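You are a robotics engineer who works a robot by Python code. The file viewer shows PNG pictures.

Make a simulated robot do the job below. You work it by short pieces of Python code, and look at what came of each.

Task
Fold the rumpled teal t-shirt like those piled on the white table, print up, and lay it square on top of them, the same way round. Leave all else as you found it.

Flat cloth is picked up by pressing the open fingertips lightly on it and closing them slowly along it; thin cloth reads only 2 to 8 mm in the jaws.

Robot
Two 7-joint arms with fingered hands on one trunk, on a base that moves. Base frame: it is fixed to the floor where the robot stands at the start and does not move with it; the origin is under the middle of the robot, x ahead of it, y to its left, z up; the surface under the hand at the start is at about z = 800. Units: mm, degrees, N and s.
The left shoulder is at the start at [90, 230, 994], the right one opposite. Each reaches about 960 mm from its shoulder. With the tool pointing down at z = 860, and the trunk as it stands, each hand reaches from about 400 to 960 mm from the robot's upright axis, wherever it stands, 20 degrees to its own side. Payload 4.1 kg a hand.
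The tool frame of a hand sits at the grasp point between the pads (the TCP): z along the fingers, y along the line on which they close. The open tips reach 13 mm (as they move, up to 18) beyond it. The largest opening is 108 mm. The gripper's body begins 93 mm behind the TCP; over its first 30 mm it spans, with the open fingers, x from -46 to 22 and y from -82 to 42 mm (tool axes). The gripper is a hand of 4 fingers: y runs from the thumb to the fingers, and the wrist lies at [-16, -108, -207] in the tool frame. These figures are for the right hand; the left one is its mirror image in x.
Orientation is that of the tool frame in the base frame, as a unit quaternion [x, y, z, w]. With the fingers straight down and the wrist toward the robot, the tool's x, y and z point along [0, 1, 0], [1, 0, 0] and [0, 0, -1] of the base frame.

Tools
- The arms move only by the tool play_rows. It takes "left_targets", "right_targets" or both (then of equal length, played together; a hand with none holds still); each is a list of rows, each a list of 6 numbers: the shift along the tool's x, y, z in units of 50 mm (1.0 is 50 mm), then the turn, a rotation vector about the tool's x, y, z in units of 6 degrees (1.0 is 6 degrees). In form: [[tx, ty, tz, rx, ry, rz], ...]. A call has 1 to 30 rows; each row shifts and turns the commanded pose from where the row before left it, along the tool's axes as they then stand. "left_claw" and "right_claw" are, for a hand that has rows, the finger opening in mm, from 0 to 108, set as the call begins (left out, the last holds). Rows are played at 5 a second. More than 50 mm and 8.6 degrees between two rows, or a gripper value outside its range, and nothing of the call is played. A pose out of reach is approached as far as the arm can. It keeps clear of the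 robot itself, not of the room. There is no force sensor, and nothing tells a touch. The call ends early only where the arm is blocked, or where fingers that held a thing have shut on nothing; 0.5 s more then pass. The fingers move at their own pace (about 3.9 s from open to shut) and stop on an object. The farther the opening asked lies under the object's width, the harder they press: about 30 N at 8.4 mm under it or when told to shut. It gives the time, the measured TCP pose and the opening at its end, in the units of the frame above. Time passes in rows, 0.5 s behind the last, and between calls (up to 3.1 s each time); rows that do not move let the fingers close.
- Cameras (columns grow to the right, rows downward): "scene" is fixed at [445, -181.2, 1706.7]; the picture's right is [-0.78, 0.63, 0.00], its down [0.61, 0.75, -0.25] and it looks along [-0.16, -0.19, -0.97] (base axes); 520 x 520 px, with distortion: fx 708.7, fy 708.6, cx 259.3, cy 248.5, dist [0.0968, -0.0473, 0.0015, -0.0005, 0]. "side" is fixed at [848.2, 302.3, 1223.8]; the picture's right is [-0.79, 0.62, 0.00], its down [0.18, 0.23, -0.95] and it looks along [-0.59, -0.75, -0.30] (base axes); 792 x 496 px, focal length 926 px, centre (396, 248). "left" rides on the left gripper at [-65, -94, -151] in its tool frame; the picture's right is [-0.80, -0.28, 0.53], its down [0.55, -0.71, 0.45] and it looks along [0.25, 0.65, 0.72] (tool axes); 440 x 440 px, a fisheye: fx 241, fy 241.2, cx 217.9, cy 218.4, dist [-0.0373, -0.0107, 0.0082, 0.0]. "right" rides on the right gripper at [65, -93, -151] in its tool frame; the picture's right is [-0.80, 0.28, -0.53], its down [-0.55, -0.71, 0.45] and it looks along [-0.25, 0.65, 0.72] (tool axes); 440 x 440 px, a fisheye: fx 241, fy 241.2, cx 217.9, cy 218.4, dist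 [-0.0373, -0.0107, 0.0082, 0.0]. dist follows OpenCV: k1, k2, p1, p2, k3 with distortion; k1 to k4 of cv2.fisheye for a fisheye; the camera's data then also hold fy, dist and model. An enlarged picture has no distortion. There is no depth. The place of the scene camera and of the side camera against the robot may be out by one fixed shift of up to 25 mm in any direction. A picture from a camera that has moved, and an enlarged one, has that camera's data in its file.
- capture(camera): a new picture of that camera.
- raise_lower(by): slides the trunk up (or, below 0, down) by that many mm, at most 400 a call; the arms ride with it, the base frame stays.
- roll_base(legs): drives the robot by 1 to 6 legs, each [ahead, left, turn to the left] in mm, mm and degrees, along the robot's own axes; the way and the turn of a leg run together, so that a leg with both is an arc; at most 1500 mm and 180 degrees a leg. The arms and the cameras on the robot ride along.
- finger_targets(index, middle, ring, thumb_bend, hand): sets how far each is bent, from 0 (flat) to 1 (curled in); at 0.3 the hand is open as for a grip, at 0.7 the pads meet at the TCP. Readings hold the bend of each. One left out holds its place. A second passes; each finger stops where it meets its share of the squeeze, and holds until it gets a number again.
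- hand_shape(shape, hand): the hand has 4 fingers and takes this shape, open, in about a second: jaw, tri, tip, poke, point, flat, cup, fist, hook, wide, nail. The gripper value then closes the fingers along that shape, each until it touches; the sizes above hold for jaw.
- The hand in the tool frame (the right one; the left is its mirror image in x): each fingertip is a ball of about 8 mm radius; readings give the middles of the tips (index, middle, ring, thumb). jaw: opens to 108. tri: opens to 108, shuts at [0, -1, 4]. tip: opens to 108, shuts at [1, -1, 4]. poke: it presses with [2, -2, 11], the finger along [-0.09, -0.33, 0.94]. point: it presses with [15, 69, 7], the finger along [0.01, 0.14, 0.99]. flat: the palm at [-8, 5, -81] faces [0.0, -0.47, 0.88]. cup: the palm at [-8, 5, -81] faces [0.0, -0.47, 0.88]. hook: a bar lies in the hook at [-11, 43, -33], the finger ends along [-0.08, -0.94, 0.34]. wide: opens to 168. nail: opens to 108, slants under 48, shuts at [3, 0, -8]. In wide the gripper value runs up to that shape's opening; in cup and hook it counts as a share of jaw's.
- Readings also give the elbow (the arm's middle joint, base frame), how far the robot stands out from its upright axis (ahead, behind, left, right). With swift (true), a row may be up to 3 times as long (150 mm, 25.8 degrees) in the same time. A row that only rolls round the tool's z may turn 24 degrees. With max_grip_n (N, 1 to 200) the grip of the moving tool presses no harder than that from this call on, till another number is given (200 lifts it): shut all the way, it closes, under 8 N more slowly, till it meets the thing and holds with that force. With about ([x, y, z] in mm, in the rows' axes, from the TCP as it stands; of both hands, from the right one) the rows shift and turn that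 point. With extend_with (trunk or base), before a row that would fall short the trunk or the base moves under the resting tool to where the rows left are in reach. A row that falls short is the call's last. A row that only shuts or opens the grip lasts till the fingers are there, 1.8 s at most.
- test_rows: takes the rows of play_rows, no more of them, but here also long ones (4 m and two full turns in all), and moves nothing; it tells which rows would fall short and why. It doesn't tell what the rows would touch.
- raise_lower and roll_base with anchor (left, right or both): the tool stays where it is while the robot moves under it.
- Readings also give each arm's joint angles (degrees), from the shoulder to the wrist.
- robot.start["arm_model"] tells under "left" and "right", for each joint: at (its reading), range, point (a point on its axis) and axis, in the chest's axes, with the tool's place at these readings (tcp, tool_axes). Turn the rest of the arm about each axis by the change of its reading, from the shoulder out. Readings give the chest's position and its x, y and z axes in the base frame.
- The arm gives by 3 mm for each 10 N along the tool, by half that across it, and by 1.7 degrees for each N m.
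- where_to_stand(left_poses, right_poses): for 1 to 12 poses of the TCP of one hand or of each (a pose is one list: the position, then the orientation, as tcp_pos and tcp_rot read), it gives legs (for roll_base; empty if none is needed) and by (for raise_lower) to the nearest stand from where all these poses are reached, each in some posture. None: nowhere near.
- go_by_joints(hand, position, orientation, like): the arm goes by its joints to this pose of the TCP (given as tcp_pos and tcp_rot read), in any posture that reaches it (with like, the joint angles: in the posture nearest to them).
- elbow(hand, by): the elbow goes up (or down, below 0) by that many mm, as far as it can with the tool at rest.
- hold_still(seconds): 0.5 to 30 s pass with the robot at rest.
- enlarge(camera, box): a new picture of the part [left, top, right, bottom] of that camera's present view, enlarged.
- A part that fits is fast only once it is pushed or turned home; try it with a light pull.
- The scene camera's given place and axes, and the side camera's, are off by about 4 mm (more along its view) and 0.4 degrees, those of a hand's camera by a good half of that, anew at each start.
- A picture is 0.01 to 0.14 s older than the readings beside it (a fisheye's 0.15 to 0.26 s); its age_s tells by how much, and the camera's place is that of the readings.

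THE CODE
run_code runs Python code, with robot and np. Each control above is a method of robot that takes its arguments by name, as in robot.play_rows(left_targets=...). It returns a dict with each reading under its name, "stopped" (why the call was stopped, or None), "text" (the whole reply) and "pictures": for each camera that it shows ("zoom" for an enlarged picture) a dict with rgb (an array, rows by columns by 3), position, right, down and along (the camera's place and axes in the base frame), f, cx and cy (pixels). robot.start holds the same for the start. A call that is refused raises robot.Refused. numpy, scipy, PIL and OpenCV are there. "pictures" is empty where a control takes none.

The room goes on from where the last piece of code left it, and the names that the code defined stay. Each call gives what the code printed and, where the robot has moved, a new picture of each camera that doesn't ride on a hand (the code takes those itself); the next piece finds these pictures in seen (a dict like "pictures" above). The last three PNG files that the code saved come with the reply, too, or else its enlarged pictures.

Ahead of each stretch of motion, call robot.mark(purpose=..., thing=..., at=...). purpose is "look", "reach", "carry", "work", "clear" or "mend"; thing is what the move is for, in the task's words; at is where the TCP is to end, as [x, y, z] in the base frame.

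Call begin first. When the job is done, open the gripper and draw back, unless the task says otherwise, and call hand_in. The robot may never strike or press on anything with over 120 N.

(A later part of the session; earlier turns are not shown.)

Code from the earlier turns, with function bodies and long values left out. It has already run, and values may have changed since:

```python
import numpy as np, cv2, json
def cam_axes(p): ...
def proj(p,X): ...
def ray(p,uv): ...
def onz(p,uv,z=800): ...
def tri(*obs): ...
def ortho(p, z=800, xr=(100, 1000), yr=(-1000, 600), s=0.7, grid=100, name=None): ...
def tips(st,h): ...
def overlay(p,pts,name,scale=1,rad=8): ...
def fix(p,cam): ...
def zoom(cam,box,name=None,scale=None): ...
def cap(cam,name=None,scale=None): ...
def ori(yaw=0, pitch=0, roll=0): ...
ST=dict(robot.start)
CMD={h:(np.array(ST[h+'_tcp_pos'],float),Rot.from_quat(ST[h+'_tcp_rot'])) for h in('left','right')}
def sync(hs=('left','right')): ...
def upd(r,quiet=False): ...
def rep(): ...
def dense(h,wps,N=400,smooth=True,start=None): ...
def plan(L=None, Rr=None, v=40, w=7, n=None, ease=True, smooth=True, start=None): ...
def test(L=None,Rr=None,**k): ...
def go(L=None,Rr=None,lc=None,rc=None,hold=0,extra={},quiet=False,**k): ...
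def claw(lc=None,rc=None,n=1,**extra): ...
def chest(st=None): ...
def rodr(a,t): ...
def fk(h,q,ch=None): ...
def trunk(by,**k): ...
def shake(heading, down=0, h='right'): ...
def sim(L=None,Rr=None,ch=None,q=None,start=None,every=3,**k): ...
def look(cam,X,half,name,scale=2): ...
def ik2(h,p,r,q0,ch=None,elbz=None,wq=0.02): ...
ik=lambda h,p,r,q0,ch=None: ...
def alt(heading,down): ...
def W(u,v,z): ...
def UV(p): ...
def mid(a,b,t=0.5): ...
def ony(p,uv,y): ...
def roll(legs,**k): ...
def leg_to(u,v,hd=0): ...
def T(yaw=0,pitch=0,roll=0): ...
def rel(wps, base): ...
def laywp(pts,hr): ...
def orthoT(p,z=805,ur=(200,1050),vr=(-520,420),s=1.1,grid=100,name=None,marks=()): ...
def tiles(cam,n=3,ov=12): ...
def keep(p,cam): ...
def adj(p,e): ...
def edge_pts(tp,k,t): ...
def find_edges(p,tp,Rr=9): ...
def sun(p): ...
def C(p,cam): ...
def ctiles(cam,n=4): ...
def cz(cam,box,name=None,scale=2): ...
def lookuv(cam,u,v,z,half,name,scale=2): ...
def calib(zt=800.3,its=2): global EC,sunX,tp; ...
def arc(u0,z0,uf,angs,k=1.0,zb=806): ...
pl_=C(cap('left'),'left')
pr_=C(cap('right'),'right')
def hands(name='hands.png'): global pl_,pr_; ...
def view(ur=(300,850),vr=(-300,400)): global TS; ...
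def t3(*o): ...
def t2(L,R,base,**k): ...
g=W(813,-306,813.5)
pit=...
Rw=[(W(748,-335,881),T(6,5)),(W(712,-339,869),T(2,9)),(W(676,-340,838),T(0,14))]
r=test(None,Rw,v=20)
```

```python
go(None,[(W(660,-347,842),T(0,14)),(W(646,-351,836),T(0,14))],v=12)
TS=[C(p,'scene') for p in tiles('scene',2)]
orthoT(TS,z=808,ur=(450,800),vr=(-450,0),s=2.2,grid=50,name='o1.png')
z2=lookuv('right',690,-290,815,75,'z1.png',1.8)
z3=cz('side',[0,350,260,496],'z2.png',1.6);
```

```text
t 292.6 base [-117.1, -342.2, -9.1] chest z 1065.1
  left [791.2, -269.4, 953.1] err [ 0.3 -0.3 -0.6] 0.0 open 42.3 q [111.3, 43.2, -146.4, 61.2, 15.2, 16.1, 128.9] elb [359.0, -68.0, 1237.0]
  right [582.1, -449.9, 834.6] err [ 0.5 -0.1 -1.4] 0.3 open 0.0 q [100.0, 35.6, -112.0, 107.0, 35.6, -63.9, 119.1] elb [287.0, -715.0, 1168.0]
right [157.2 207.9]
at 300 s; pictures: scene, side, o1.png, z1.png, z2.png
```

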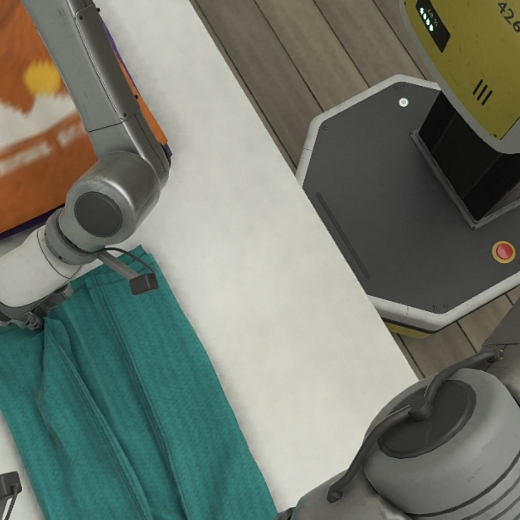

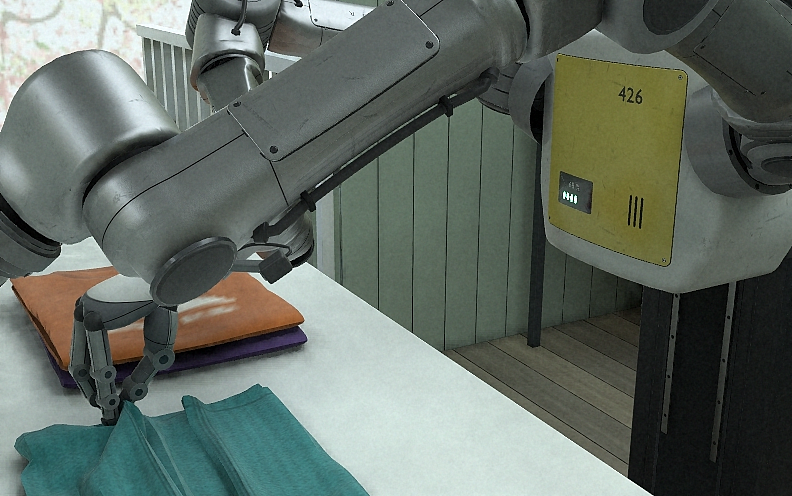

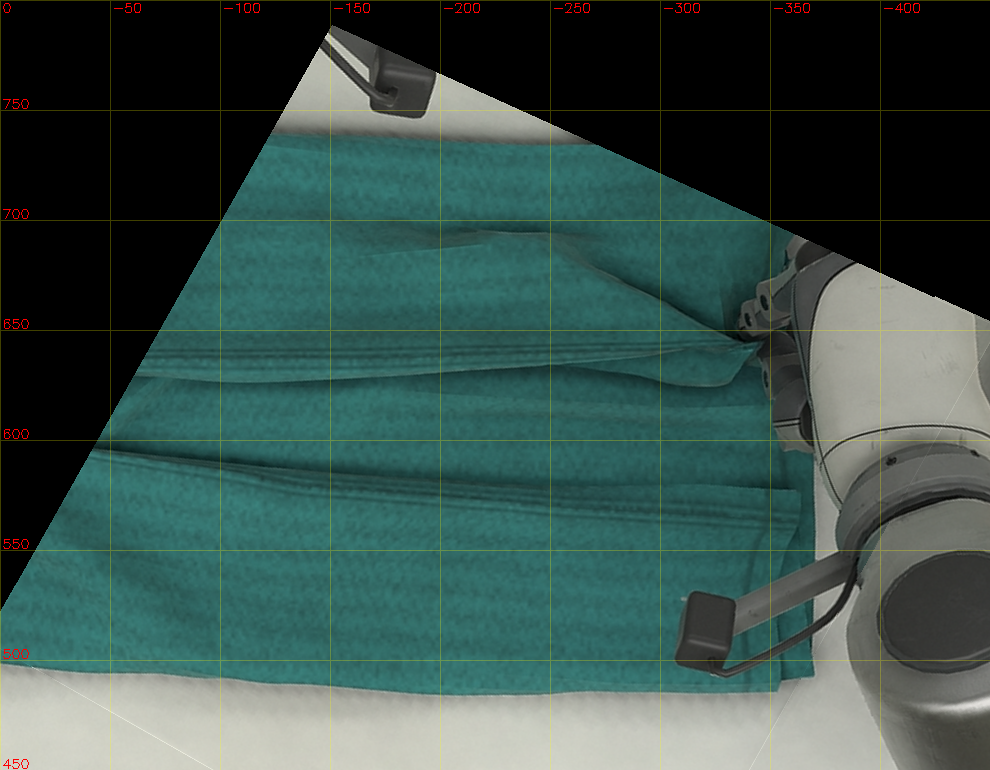

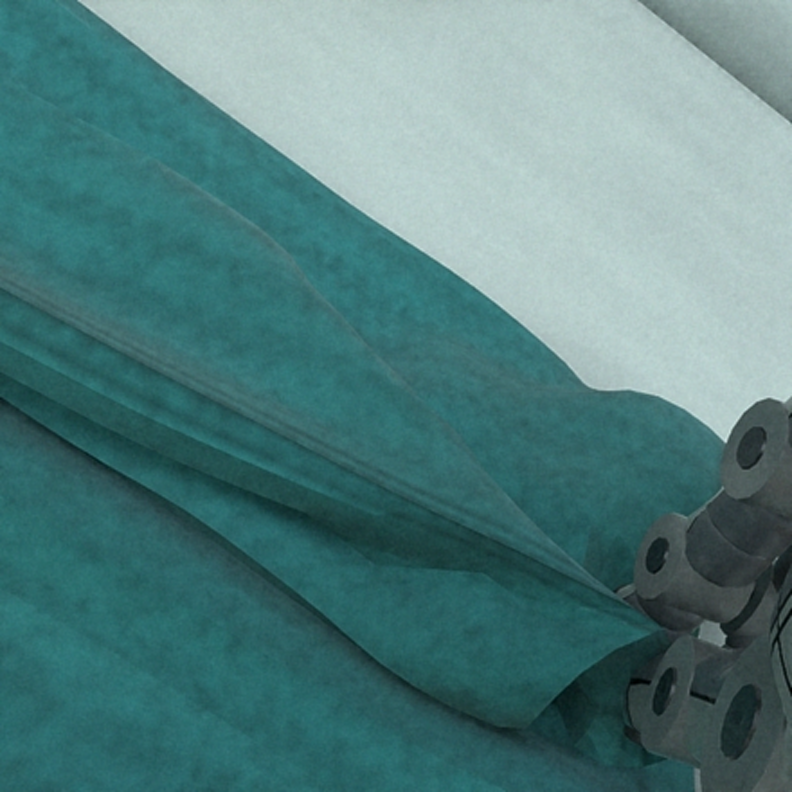

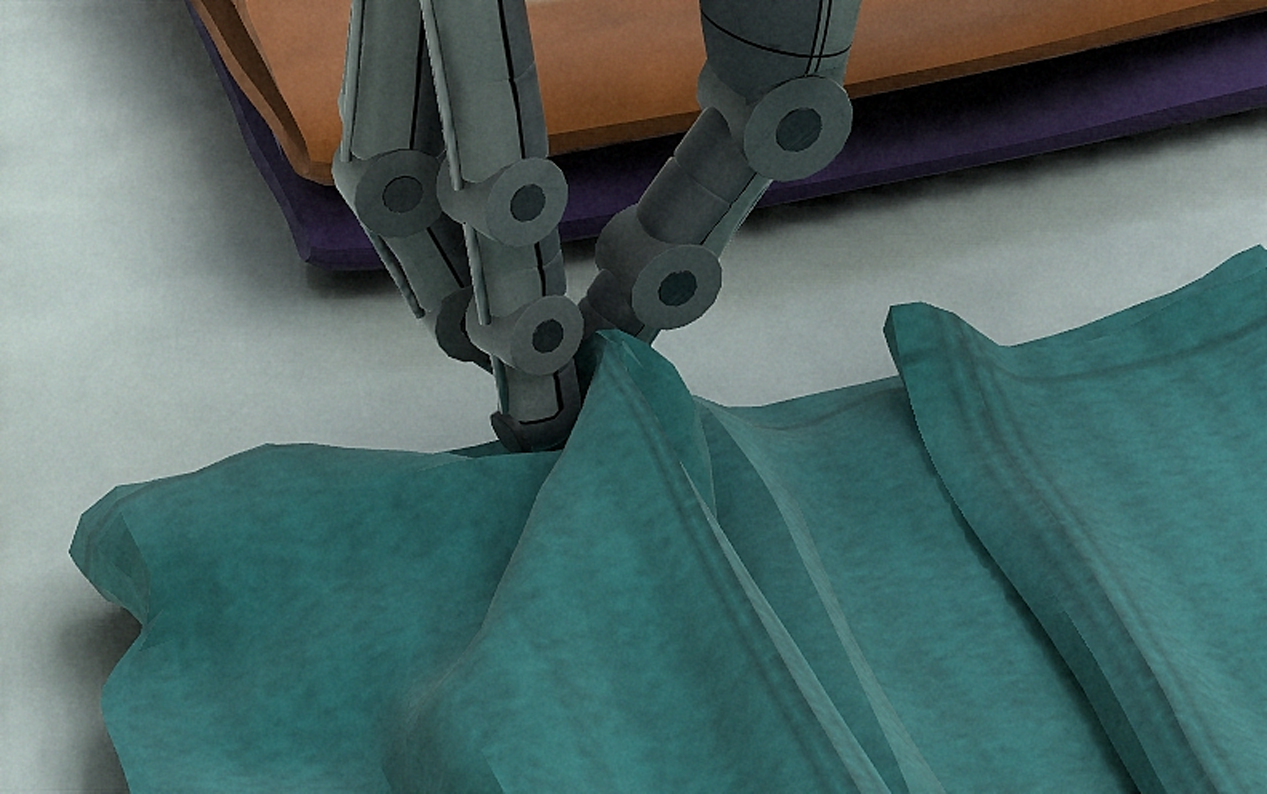

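```python
go(None,[(W(642,-350,829),T(0,14))],n=1,ease=False,quiet=True)
robot.mark(purpose='clear',thing='teal t-shirt: let go of far flap',at=[float(x) for x in W(640,-352,870)])
claw(rc=38,n=6)
Lp=UV(CMD['left'][0]); print(Lp)
Lw=[(W(Lp[0]-5,Lp[1]-8,950),T(-21,11)),(W(775,-225,925),T(-29,7)),(W(735,-330,880),T(-35,3))]
Rw=[(W(638,-352,872),T(2,12)),(W(565,-356,895),T(18,7)),(W(492,-350,875),T(33,3))]
r=test(Lw,Rw,v=35)
if 'every row' in r['text']:
    robot.mark(purpose='reach',thing='teal t-shirt: both hem corners of the folded strip',at=[float(x) for x in W(492,-345,812)])
    go(Lw,Rw,lc=38,v=35)
    TS=[C(p,'scene') for p in tiles('scene',2)]
    orthoT(TS,z=808,ur=(450,800),vr=(-450,0),s=2.2,grid=50,name='o1.png')
    hands()
    z3=cz('side',[0,350,300,496],'z2.png',1.8);
```

```text
t 306.9 base [-117.1, -342.2, -9.1] chest z 1065.1
  left [791.1, -269.4, 953.3] err [ 0.2 -0.3 -0.4] 0.0 open 42.3 q [111.3, 43.2, -146.4, 61.2, 15.2, 16.1, 128.9] elb [359.0, -68.0, 1237.0]
  right [578.3, -447.8, 828.3] err [ 0.5  0.3 -0.7] 0.3 open 38.5 q [99.4, 35.2, -112.1, 107.3, 34.9, -64.6, 119.7] elb [288.0, -714.0, 1163.0]
[ 823.8 -139.2  953.7]
9 rows: every row is in reach
left fingertips at the last pose, as now bent (base frame): [[688.0, -471.0, 877.0], [701.0, -458.0, 877.0], [714.0, -444.0, 881.0], [654.0, -423.0, 874.0]]
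right fingertips at the last pose, as now bent (base frame): [[451.0, -405.0, 872.0], [459.0, -422.0, 872.0], [466.0, -439.0, 876.0], [405.0, -437.0, 870.0]]
t 309.8 base [-117.1, -342.2, -9.1] chest z 1064.9
  left [673.2, -444.3, 879.5] err [ 0.4 -1.  -0.5] 0.1 open 36.4 q [113.2, 30.9, -141.6, 69.1, 0.0, 15.2, 142.5] elb [364.0, -153.0, 1236.0]
  right [430.2, -424.8, 874.4] err [ 0.5 -0.6 -0.6] 0.3 open 38.5 q [106.8, 49.6, -111.6, 130.7, 39.4, -47.0, 97.1] elb [234.0, -780.0, 1228.0]
at 310 s; pictures: scene, side, o1.png, hands.png, z2.png
```

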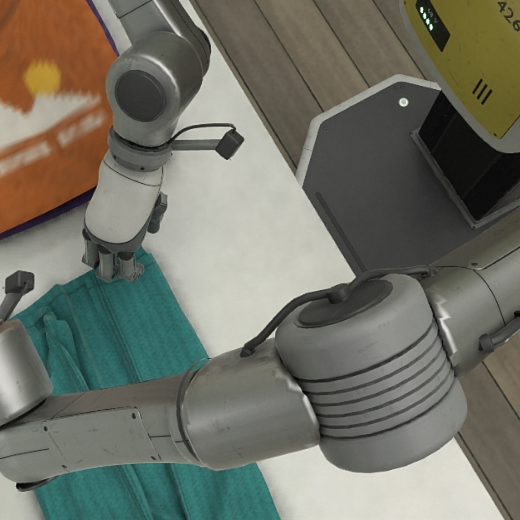

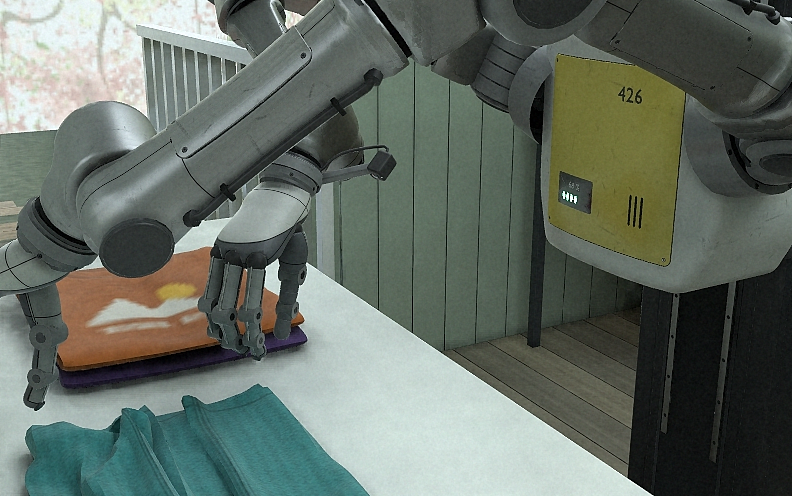

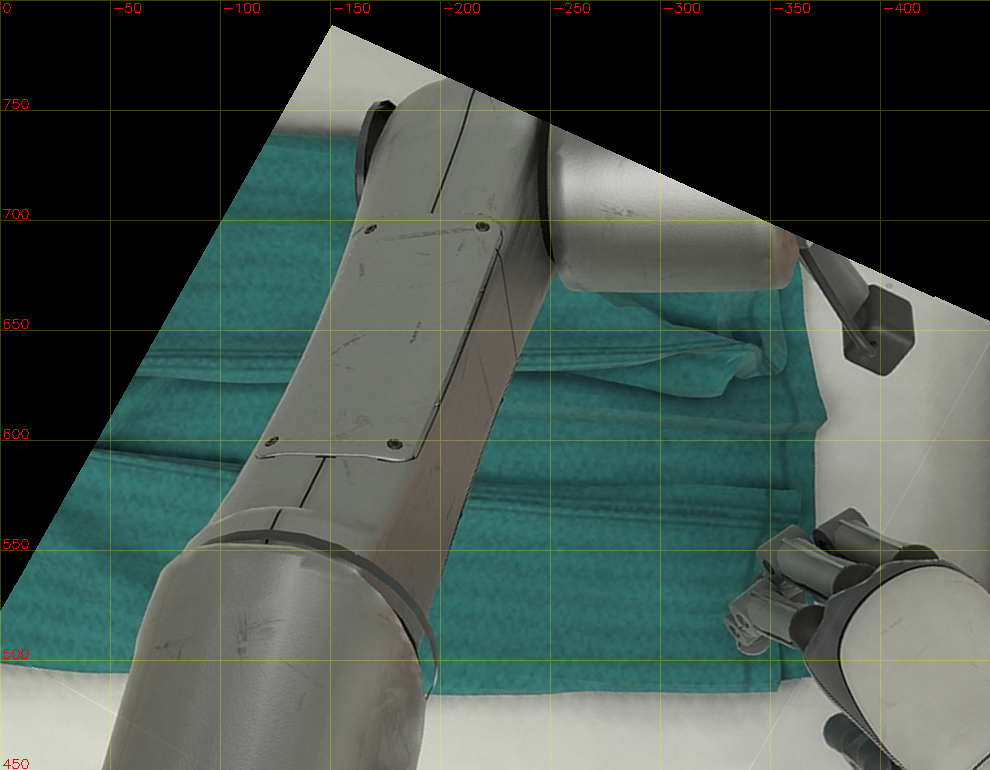

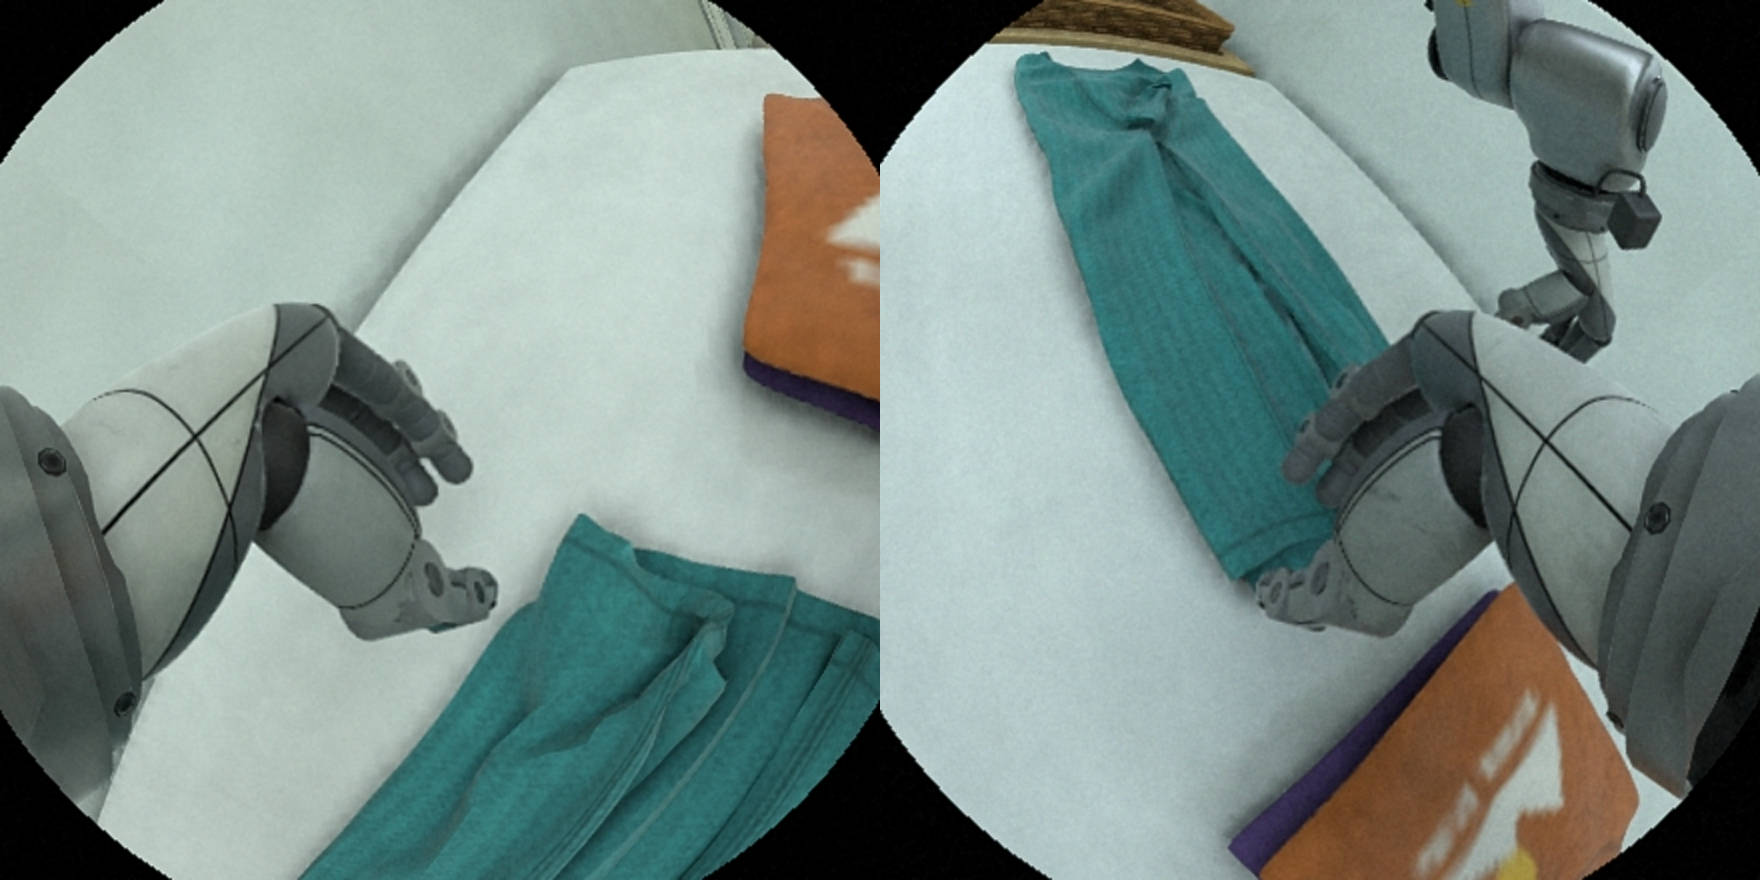

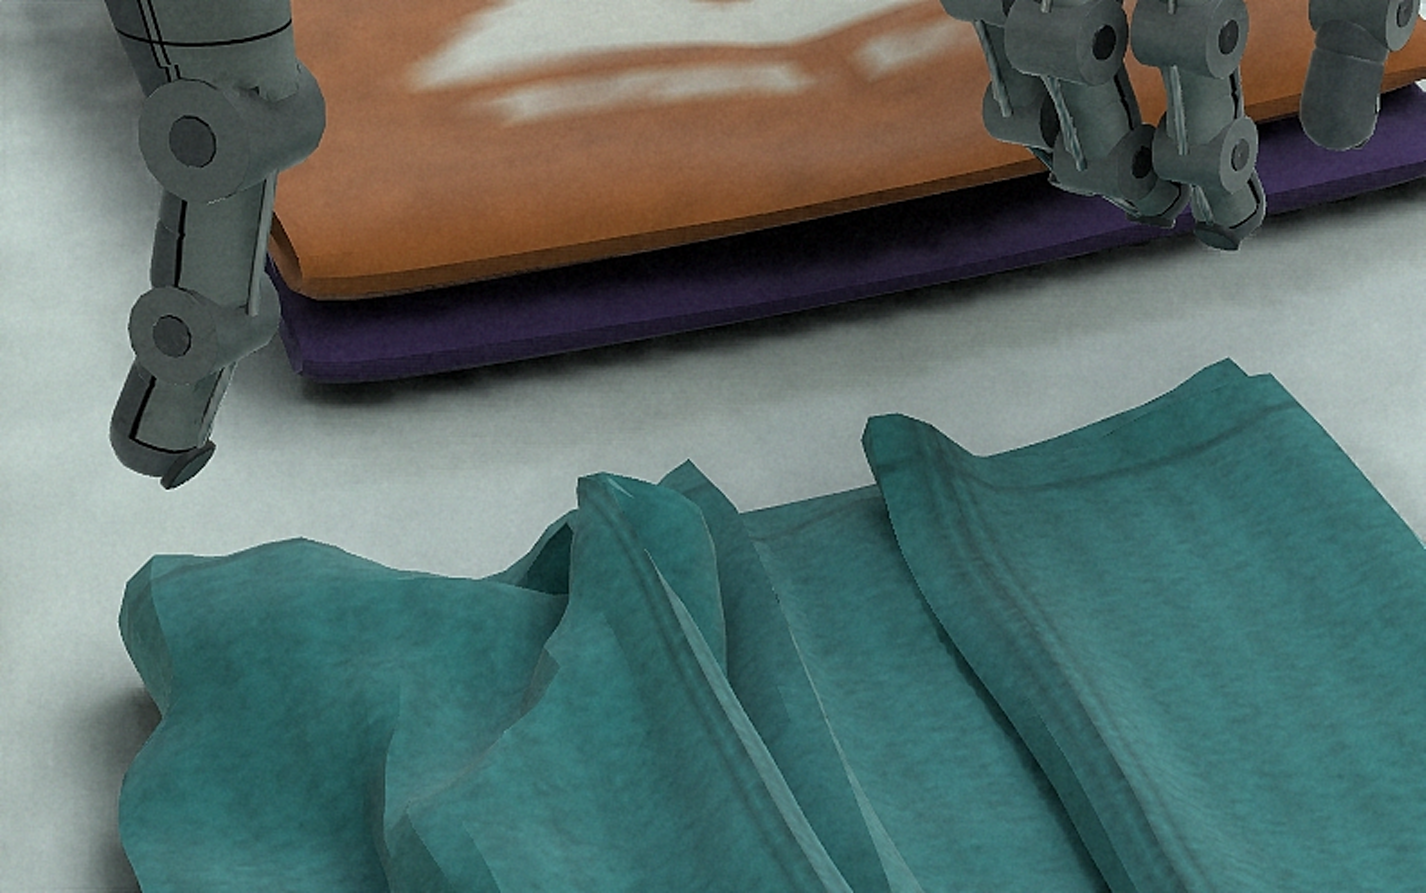

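```python
z1=lookuv('left',705,-335,815,45,'z1.png',2)
orthoT([pl_],z=812,ur=(560,800),vr=(-420,-150),s=3,grid=25,name='o1.png');
orthoT([pr_],z=810,ur=(440,800),vr=(-400,350),s=1.5,grid=50,name='o2.png');
```

```text
left [280.3 296.2]
at 310 s; pictures: z1.png, o1.png, o2.png
```

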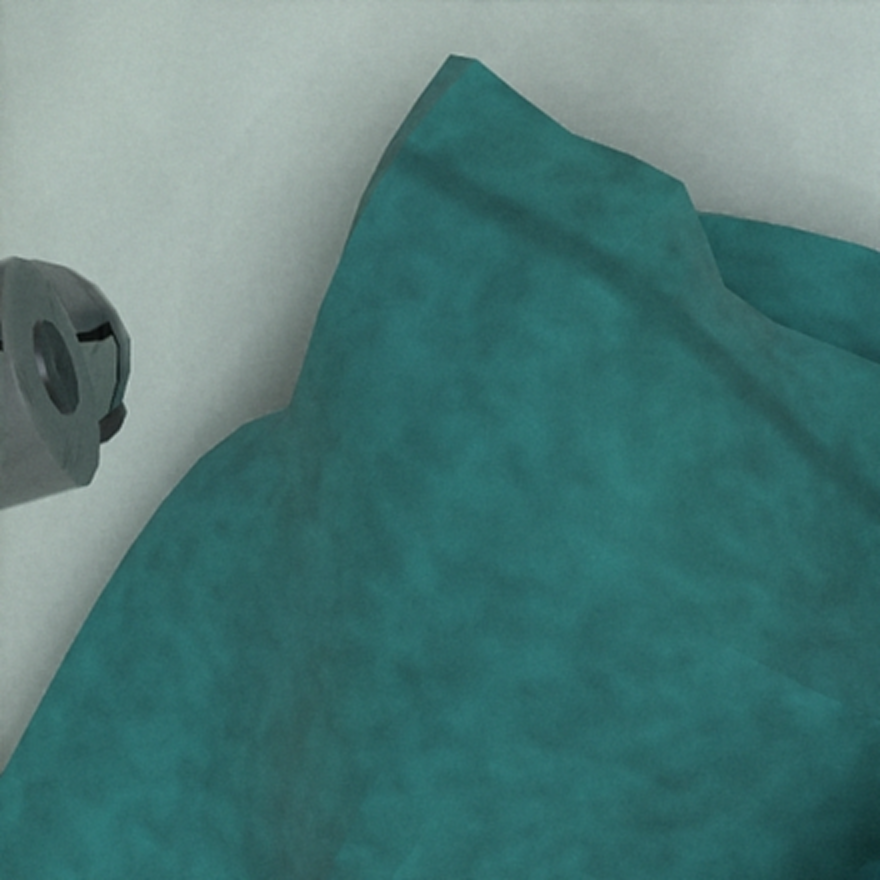

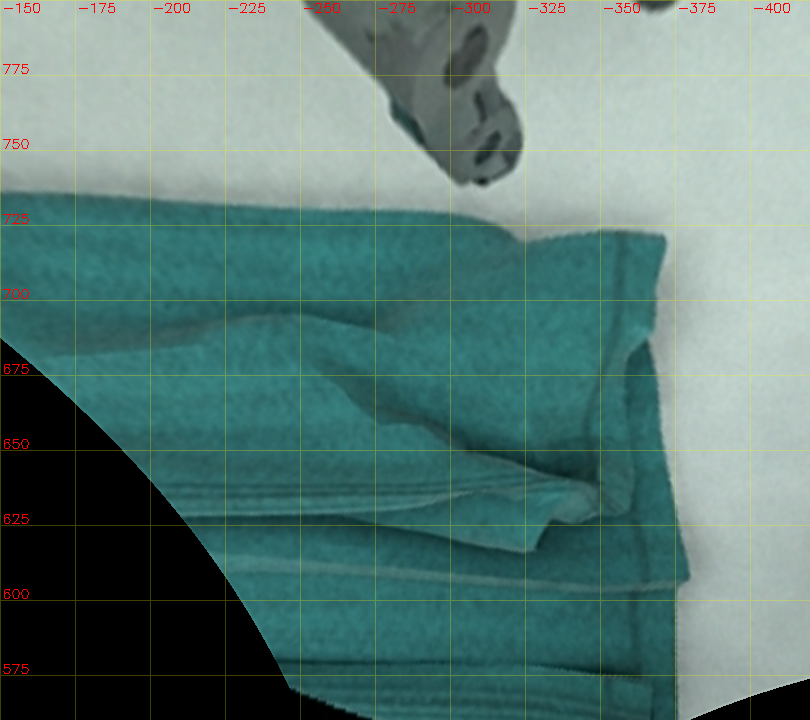

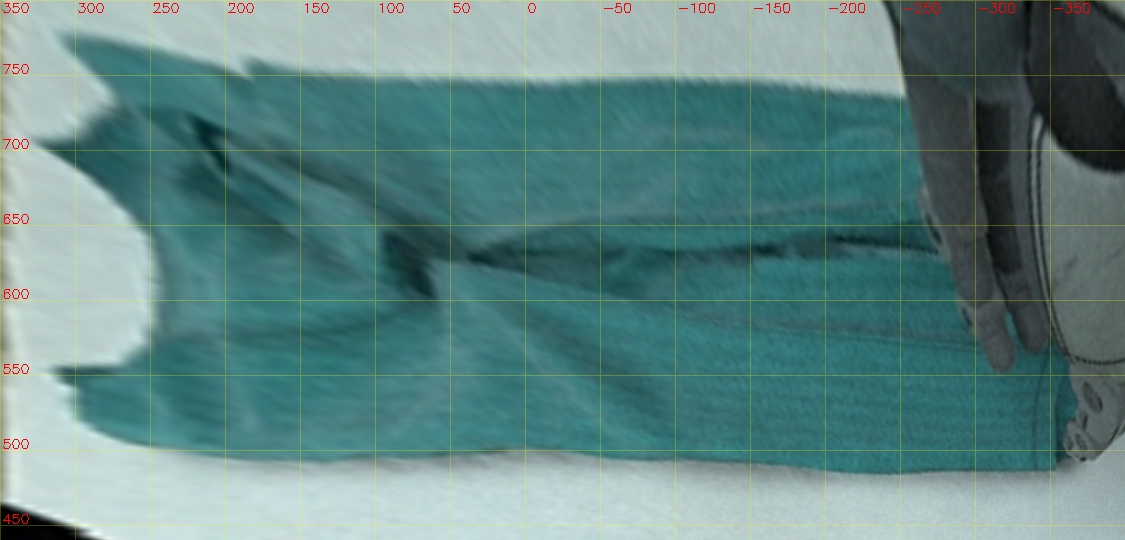

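```python
gL=W(714,-351,812); gR=W(494,-341,812)
Ld=[(W(716,-349,840),T(-31,2)),(gL,T(-30,1))]; Rd=[(W(493,-343,838),T(31,2)),(gR,T(30,1))]
def pair(lst,du=228,dv=-8,yl=-30,yr=30,pl=3,pr=3):
    return [(W(u+du,v+dv,z),T(yl,pl)) for u,v,z in lst],[(W(u,v,z),T(yr,pr)) for u,v,z in lst]
here=(-62,-352,0)
for ue in (440,420,400):
    Lu,Ru=pair([(480,-352,870),(0.5*(ue+460),-385,980),(ue,-410,1090)])
    print(ue,t2(Ld+Lu,Rd+Ru,here))
for b in [(-130,-570,0),(-150,-600,0),(-130,-640,0)]:
    Lu,Ru=pair([(b[0]+500,b[1]-58,1090),(420,-690,1010),(420,-745,920),(420,-762,852)])
    print(b,t2(Lu,Ru,b))
```

```text
440 every row is in reach
420 every row is in reach
400 every row is in reach
(-130, -570, 0) left hand would fall short: row 18 (row 18: joint 3, 7 at its end (1 is at the shoulder); short by 18.0 mm and 2.0 degrees; the last pose is in reach with the trunk moved by -50.0 mm; with extend_with the robot looks for a place from which the rows are in reac
(-150, -600, 0) every row is in reach
(-130, -640, 0) every row is in reach
at 310 s; pictures: scene, side
```

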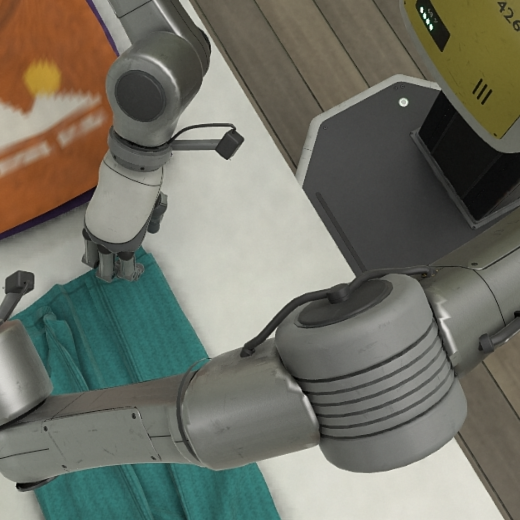

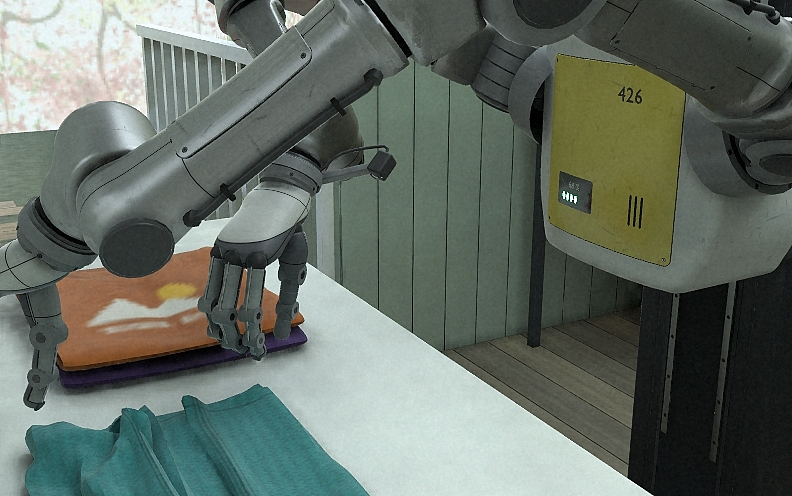

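```python
go(Ld,Rd,lc=40,rc=40,v=25)
for h in ('left','right'): print(np.array([UV(t) for t in tips(ST,h)]).round(1))
z1=lookuv('left',714,-351,812,45,'z1.png',1.3)
z2=lookuv('right',494,-341,812,45,'z2.png',1.3)
```

```text
t 311.2 base [-117.1, -342.2, -9.1] chest z 1064.8
  left [649.4, -461.9, 815.5] err [ 0.7 -1.3  3.5] 0.2 open 38.9 q [111.8, 24.9, -145.8, 72.0, 2.1, 7.6, 148.7] elb [367.0, -188.0, 1216.0]
  right [434.1, -415.0, 815.2] err [1.  0.6 3.2] 0.8 open 40.5 q [100.4, 43.9, -112.9, 126.6, 33.4, -50.3, 102.3] elb [262.0, -763.0, 1183.0]
[[ 735.1 -374.6  810.9]
 [ 744.3 -357.7  812.1]
 [ 753.5 -341.4  816.1]
 [ 692.  -336.5  811.8]]
[[ 513.9 -319.2  811.8]
 [ 523.7 -335.3  811.3]
 [ 533.3 -350.   816. ]
 [ 471.9 -356.1  811.4]]
left [220.8 268.8]
right [213.1 268.4]
at 311 s; pictures: scene, side, z1.png, z2.png
```

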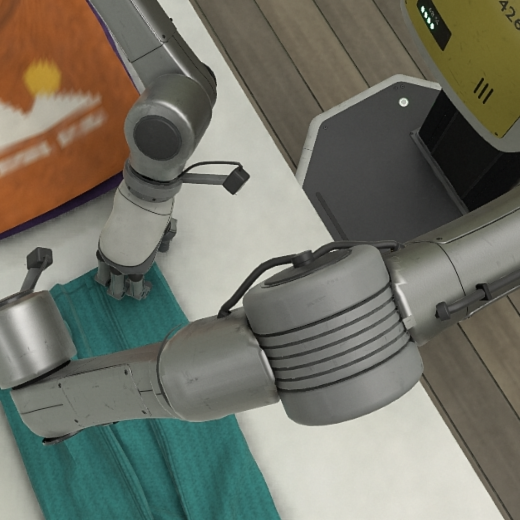

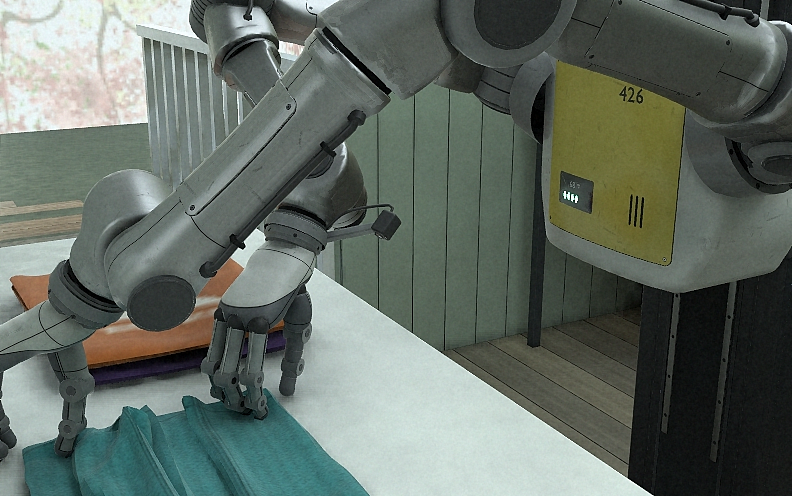

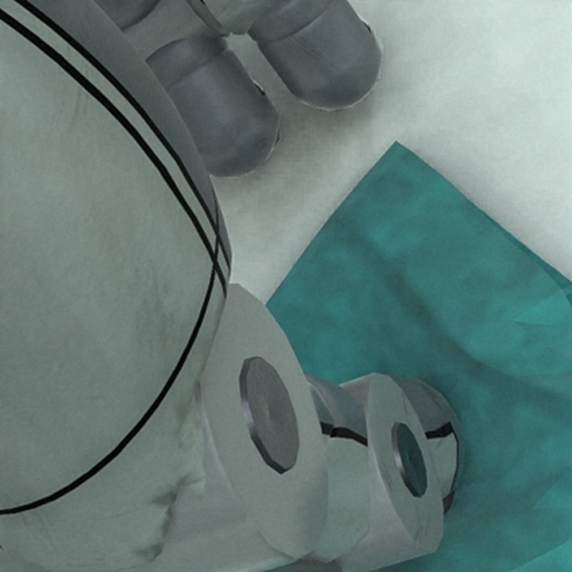

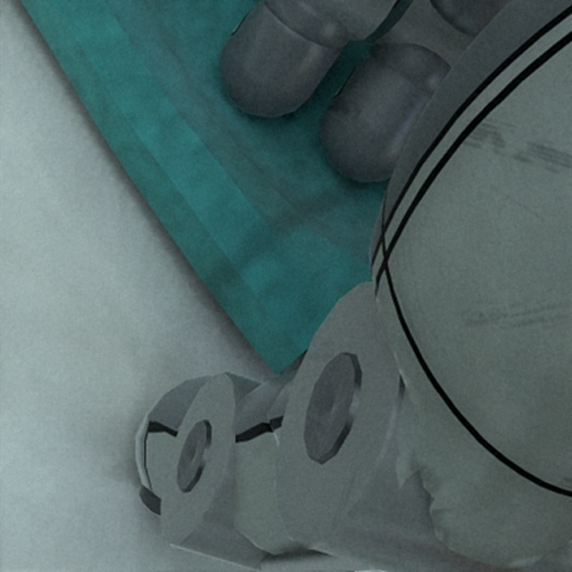

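```python
claw(lc=0,rc=0,n=9)
robot.mark(purpose='carry',thing='teal t-shirt: draw the hem half onto the pile',at=[float(x) for x in W(420,-762,852)])
Lu=[(W(713,-353,840),T(-30,2)),(W(700,-362,885),T(-30,3))]; Ru=[(W(488,-344,840),T(30,2)),(W(470,-354,885),T(30,3))]
r=test(Lu,Ru,v=25)
if 'every row' in r['text']:
    go(Lu,Ru,v=25)
    hands()
    z3=cz('side',[0,280,340,496],'z2.png',1.8);
```

```text
t 315.7 base [-117.1, -342.2, -9.1] chest z 1064.5
  left [649.6, -461.8, 813.6] err [ 0.9 -1.2  1.6] 0.4 open 0.0 q [111.5, 25.0, -145.5, 72.2, 1.9, 7.2, 148.6] elb [367.0, -187.0, 1214.0]
  right [434.3, -414.6, 816.1] err [1.2 1.  4.1] 0.6 open 0.0 q [100.6, 44.0, -112.9, 126.6, 33.8, -50.0, 102.0] elb [261.0, -762.0, 1184.0]
5 rows: every row is in reach
left fingertips at the last pose, as now bent (base frame): [[629.0, -480.0, 880.0], [637.0, -459.0, 885.0], [651.0, -450.0, 884.0], [631.0, -471.0, 884.0]]
right fingertips at the last pose, as now bent (base frame): [[409.0, -414.0, 880.0], [417.0, -433.0, 880.0], [418.0, -451.0, 884.0], [401.0, -426.0, 881.0]]
t 317.2 base [-117.1, -342.2, -9.1] chest z 1064.2
  left [633.3, -470.4, 883.6] err [ 0.2 -1.1 -1.4] 0.2 open 0.0 q [120.4, 27.2, -146.7, 78.8, 2.9, 7.5, 150.7] elb [342.0, -185.0, 1273.0]
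  right [408.1, -425.1, 884.4] err [ 0.7 -0.5 -0.6] 0.2 open 0.0 q [108.3, 50.4, -111.2, 135.2, 39.4, -51.7, 101.9] elb [229.0, -781.0, 1237.0]
at 317 s; pictures: scene, side, hands.png, z2.png
```

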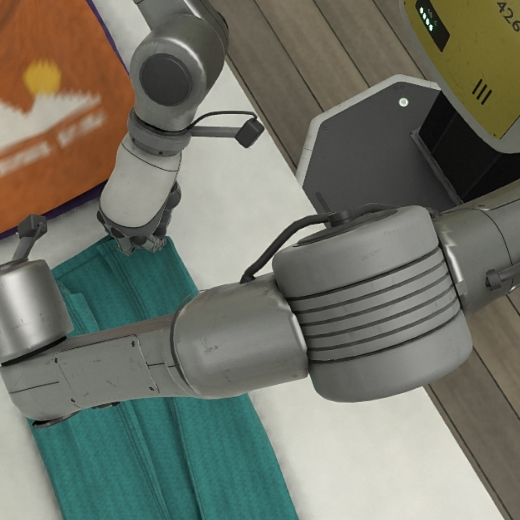

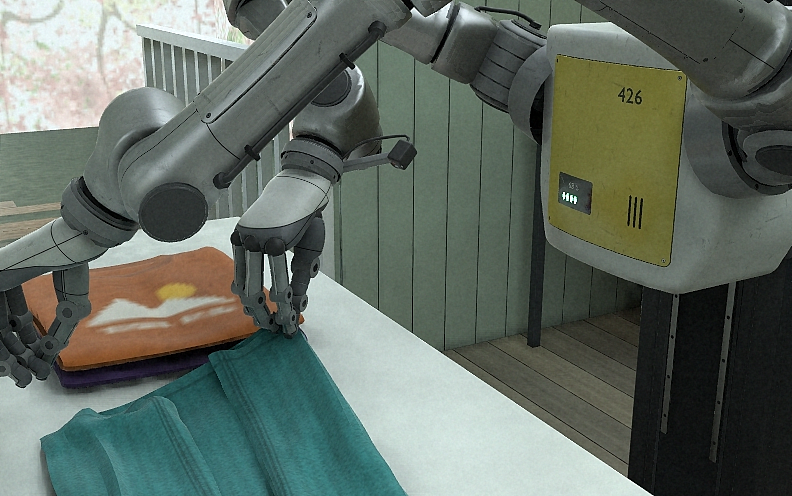

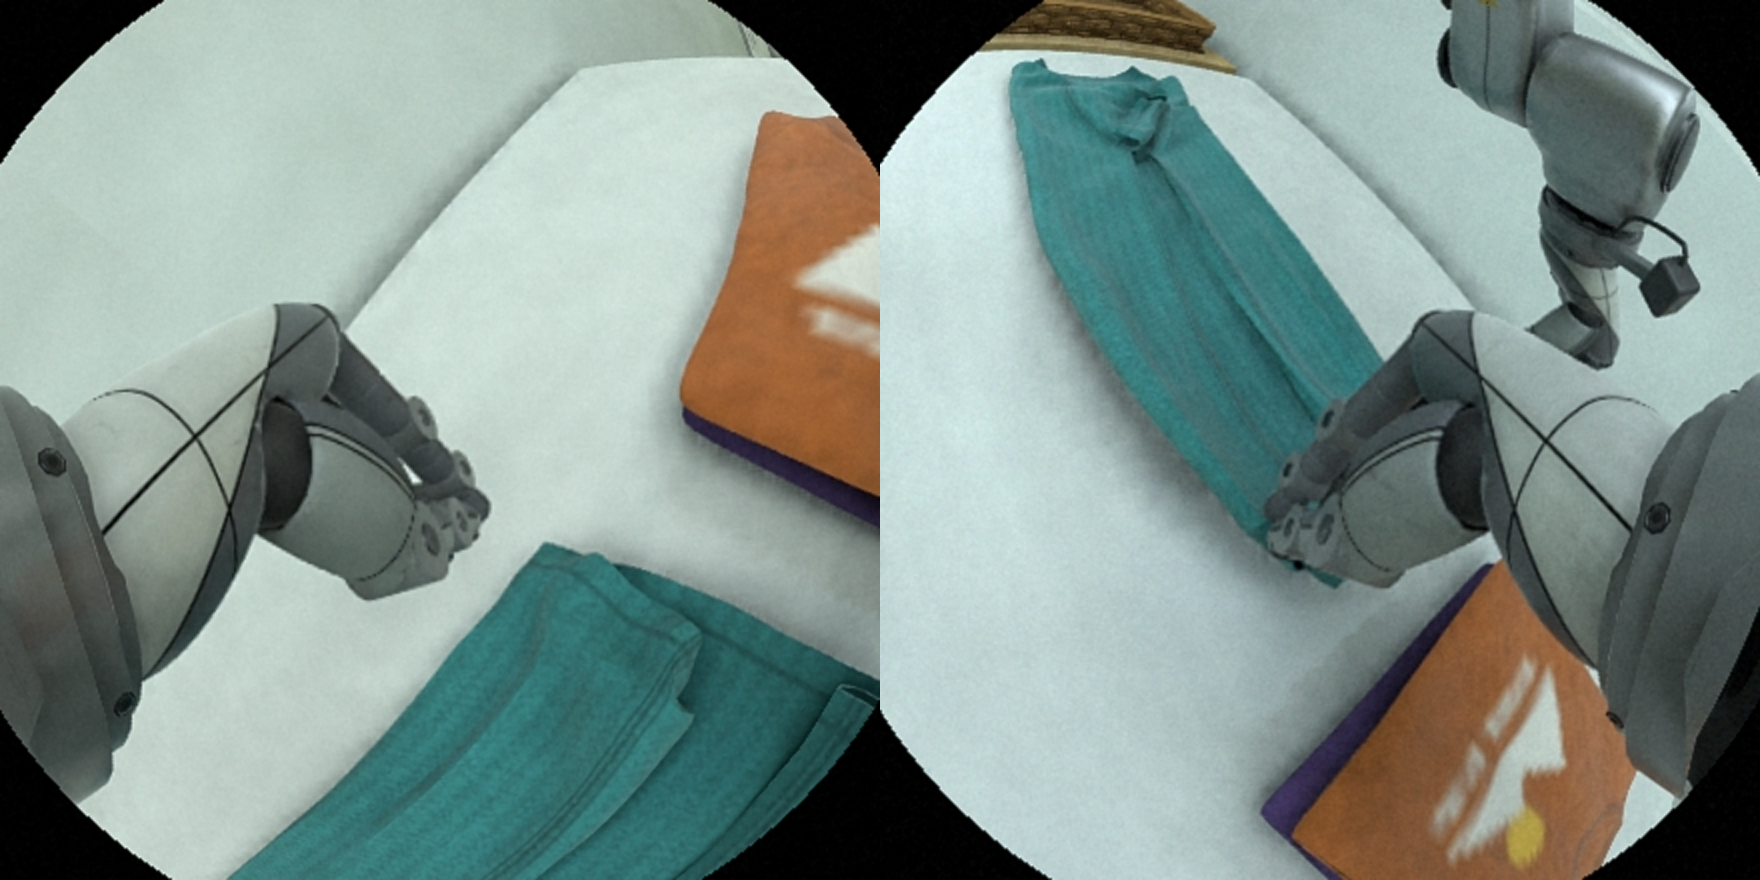

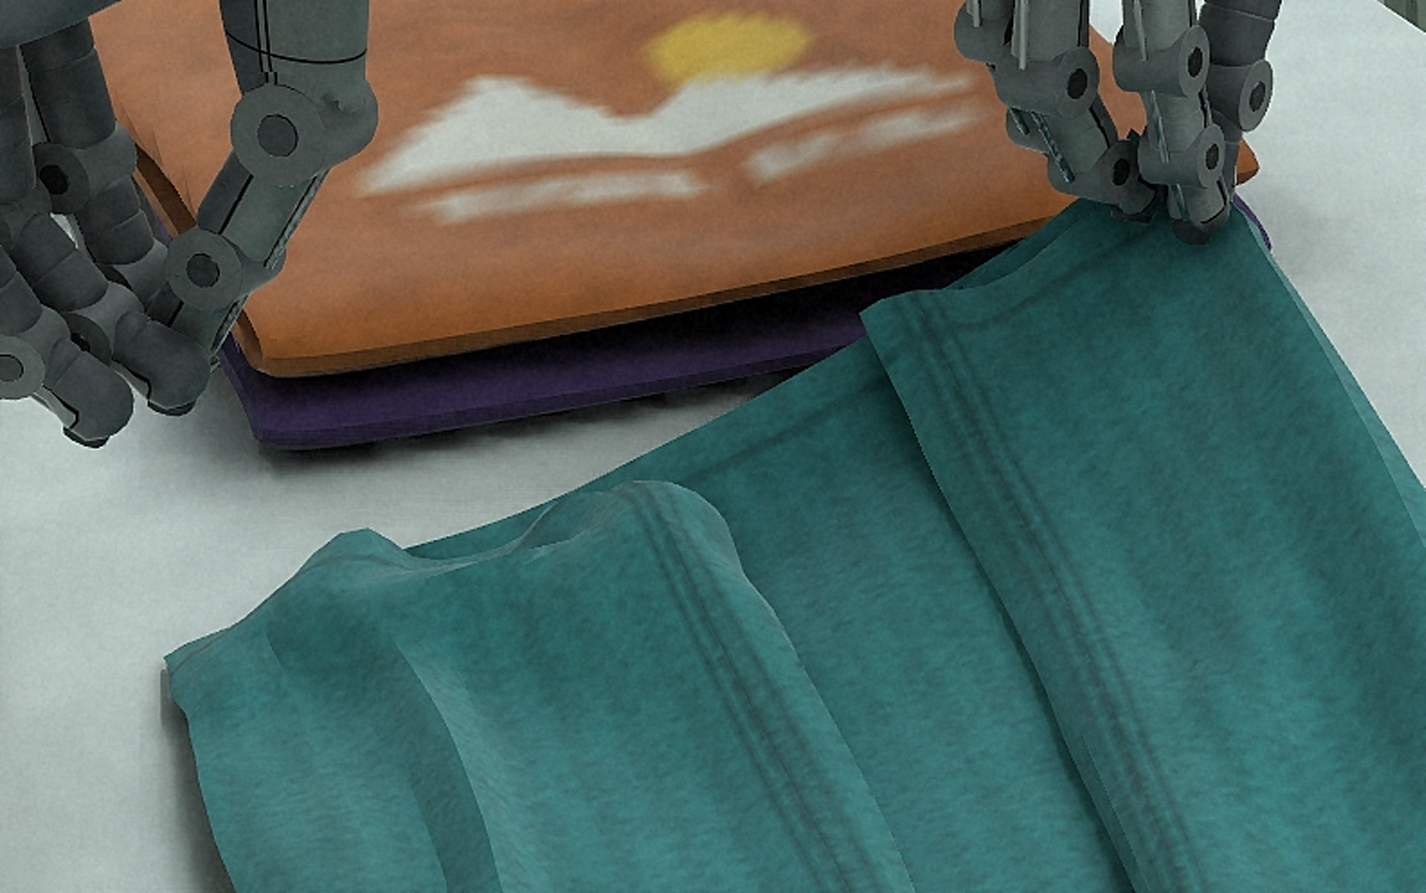

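```python
z1=lookuv('left',690,-345,812,45,'z1.png',2)
orthoT([pl_],z=808,ur=(560,800),vr=(-420,-150),s=3,grid=25,name='o1.png');
print(np.array(ST['left_fingertips']).round(1),np.array(ST['right_fingertips']).round(1))
```

```text
left [254.  308.3]
[[-8.4  6.4  4.8]
 [10.8 -6.  -0.6]
 [27.1  4.6  0.2]
 [-3.   0.  -1.1]] [[  9.1   5.4   5. ]
 [-10.9   4.9   4.8]
 [-28.3   0.6  -0.1]
 [  0.6  -6.1   3. ]]
at 317 s; pictures: z1.png, o1.png
```

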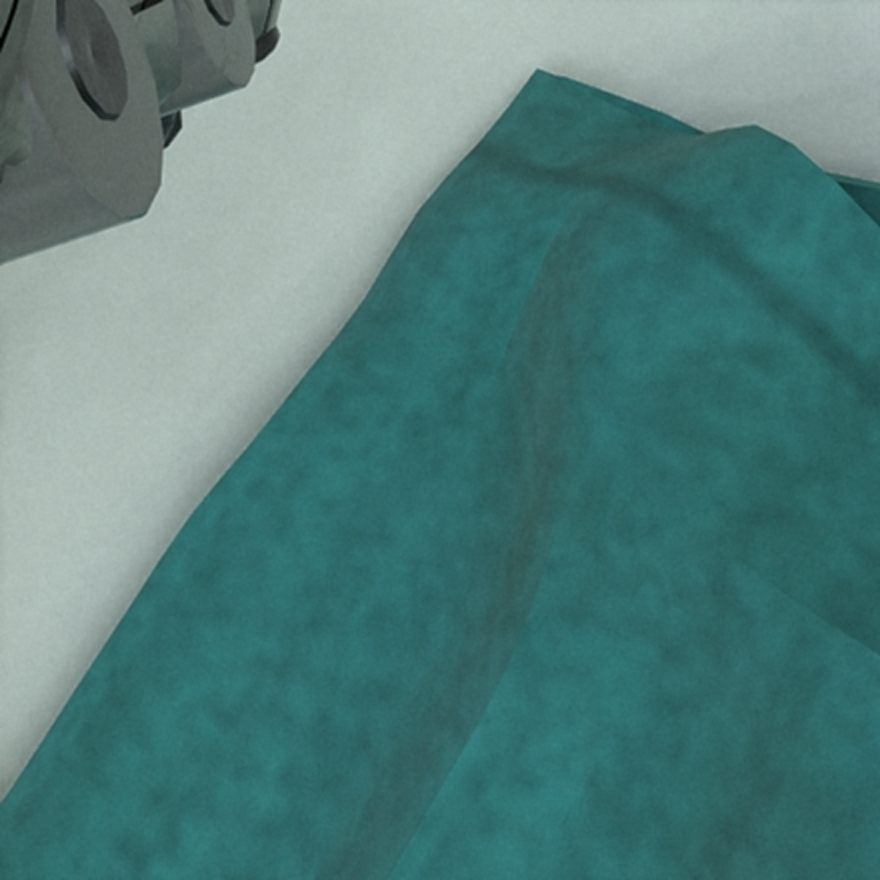

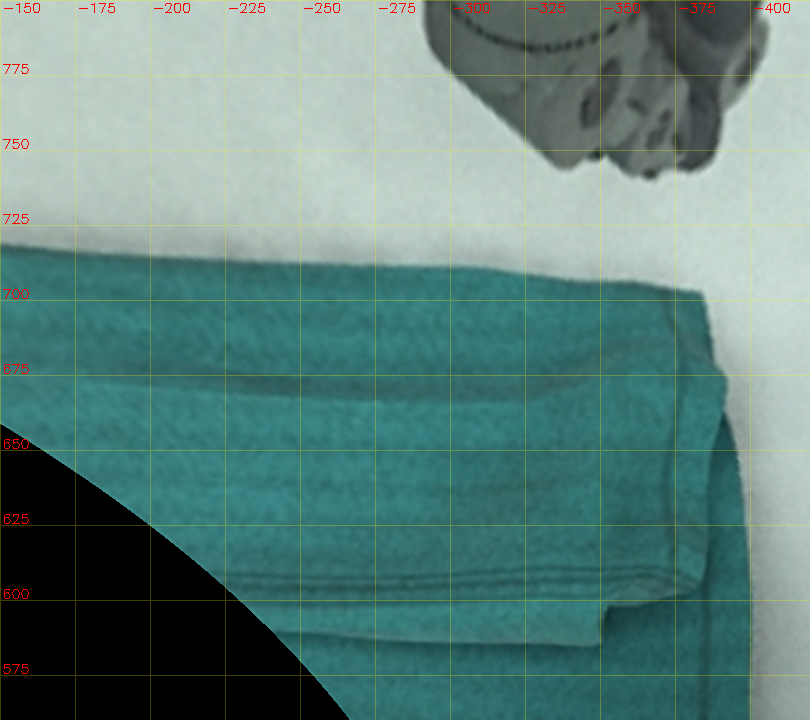

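```python
gL=W(691,-359,809.5)
Ld=[(W(693,-360,845),T(-26,-1)),(gL,T(-25,-2.5))]
r=test(Ld,None,n=7)
if 'every row' in r['text']:
    robot.mark(purpose='mend',thing='teal t-shirt: retake far hem corner',at=[float(x) for x in gL])
    go([(W(694,-361,850),T(-27,0))],None,lc=45,n=5,quiet=True)
    go([(gL,T(-25,-2.5))],None,n=4)
    print(np.array([UV(t) for t in tips(ST,'left')]).round(1))
    z1=lookuv('left',691,-359,812,45,'z1.png',1.3)
    claw(lc=0,n=10)
    print(np.array(ST['left_fingertips']).round(1))
    z1=lookuv('left',691,-359,812,45,'z2.png',1.3)
```

```text
7 rows: every row is in reach
left fingertips at the last pose, as now bent (base frame): [[624.0, -477.0, 803.0], [627.0, -455.0, 809.0], [644.0, -446.0, 808.0], [623.0, -467.0, 809.0]]
t 320.2 base [-117.1, -342.2, -9.1] chest z 1064.3
  left [626.5, -466.7, 814.1] err [ 1.8 -1.8  4.6] 0.8 open 44.8 q [114.8, 22.4, -148.0, 72.1, -10.5, 11.2, 169.2] elb [357.0, -207.0, 1230.0]
  right [407.1, -425.2, 884.3] err [-0.3 -0.6 -0.7] 0.2 open 0.0 q [108.3, 50.3, -111.2, 135.1, 39.4, -51.6, 101.9] elb [230.0, -781.0, 1237.0]
[[ 716.  -381.9  807.9]
 [ 724.3 -364.9  809.1]
 [ 732.2 -348.3  813.1]
 [ 666.6 -343.4  812.4]]
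left [220.3 269.2]
t 324.8 base [-117.1, -342.2, -9.1] chest z 1064.1
  left [626.4, -465.4, 813.3] err [ 1.7 -0.5  3.8] 0.8 open 0.0 q [114.8, 22.4, -148.0, 72.1, -10.5, 11.2, 169.2] elb [358.0, -207.0, 1229.0]
  right [407.4, -424.8, 884.3] err [ 0.  -0.2 -0.7] 0.1 open 0.0 q [108.3, 50.3, -111.2, 135.1, 39.5, -51.6, 101.8] elb [230.0, -781.0, 1237.0]
[[ -7.8  -2.2   1.8]
 [  9.7  -1.2   3.9]
 [ 27.4   0.4   0.3]
 [ -0.2 -18.1   1.6]]
left [220.5 267.3]
at 325 s; pictures: scene, side, z1.png, z2.png
```

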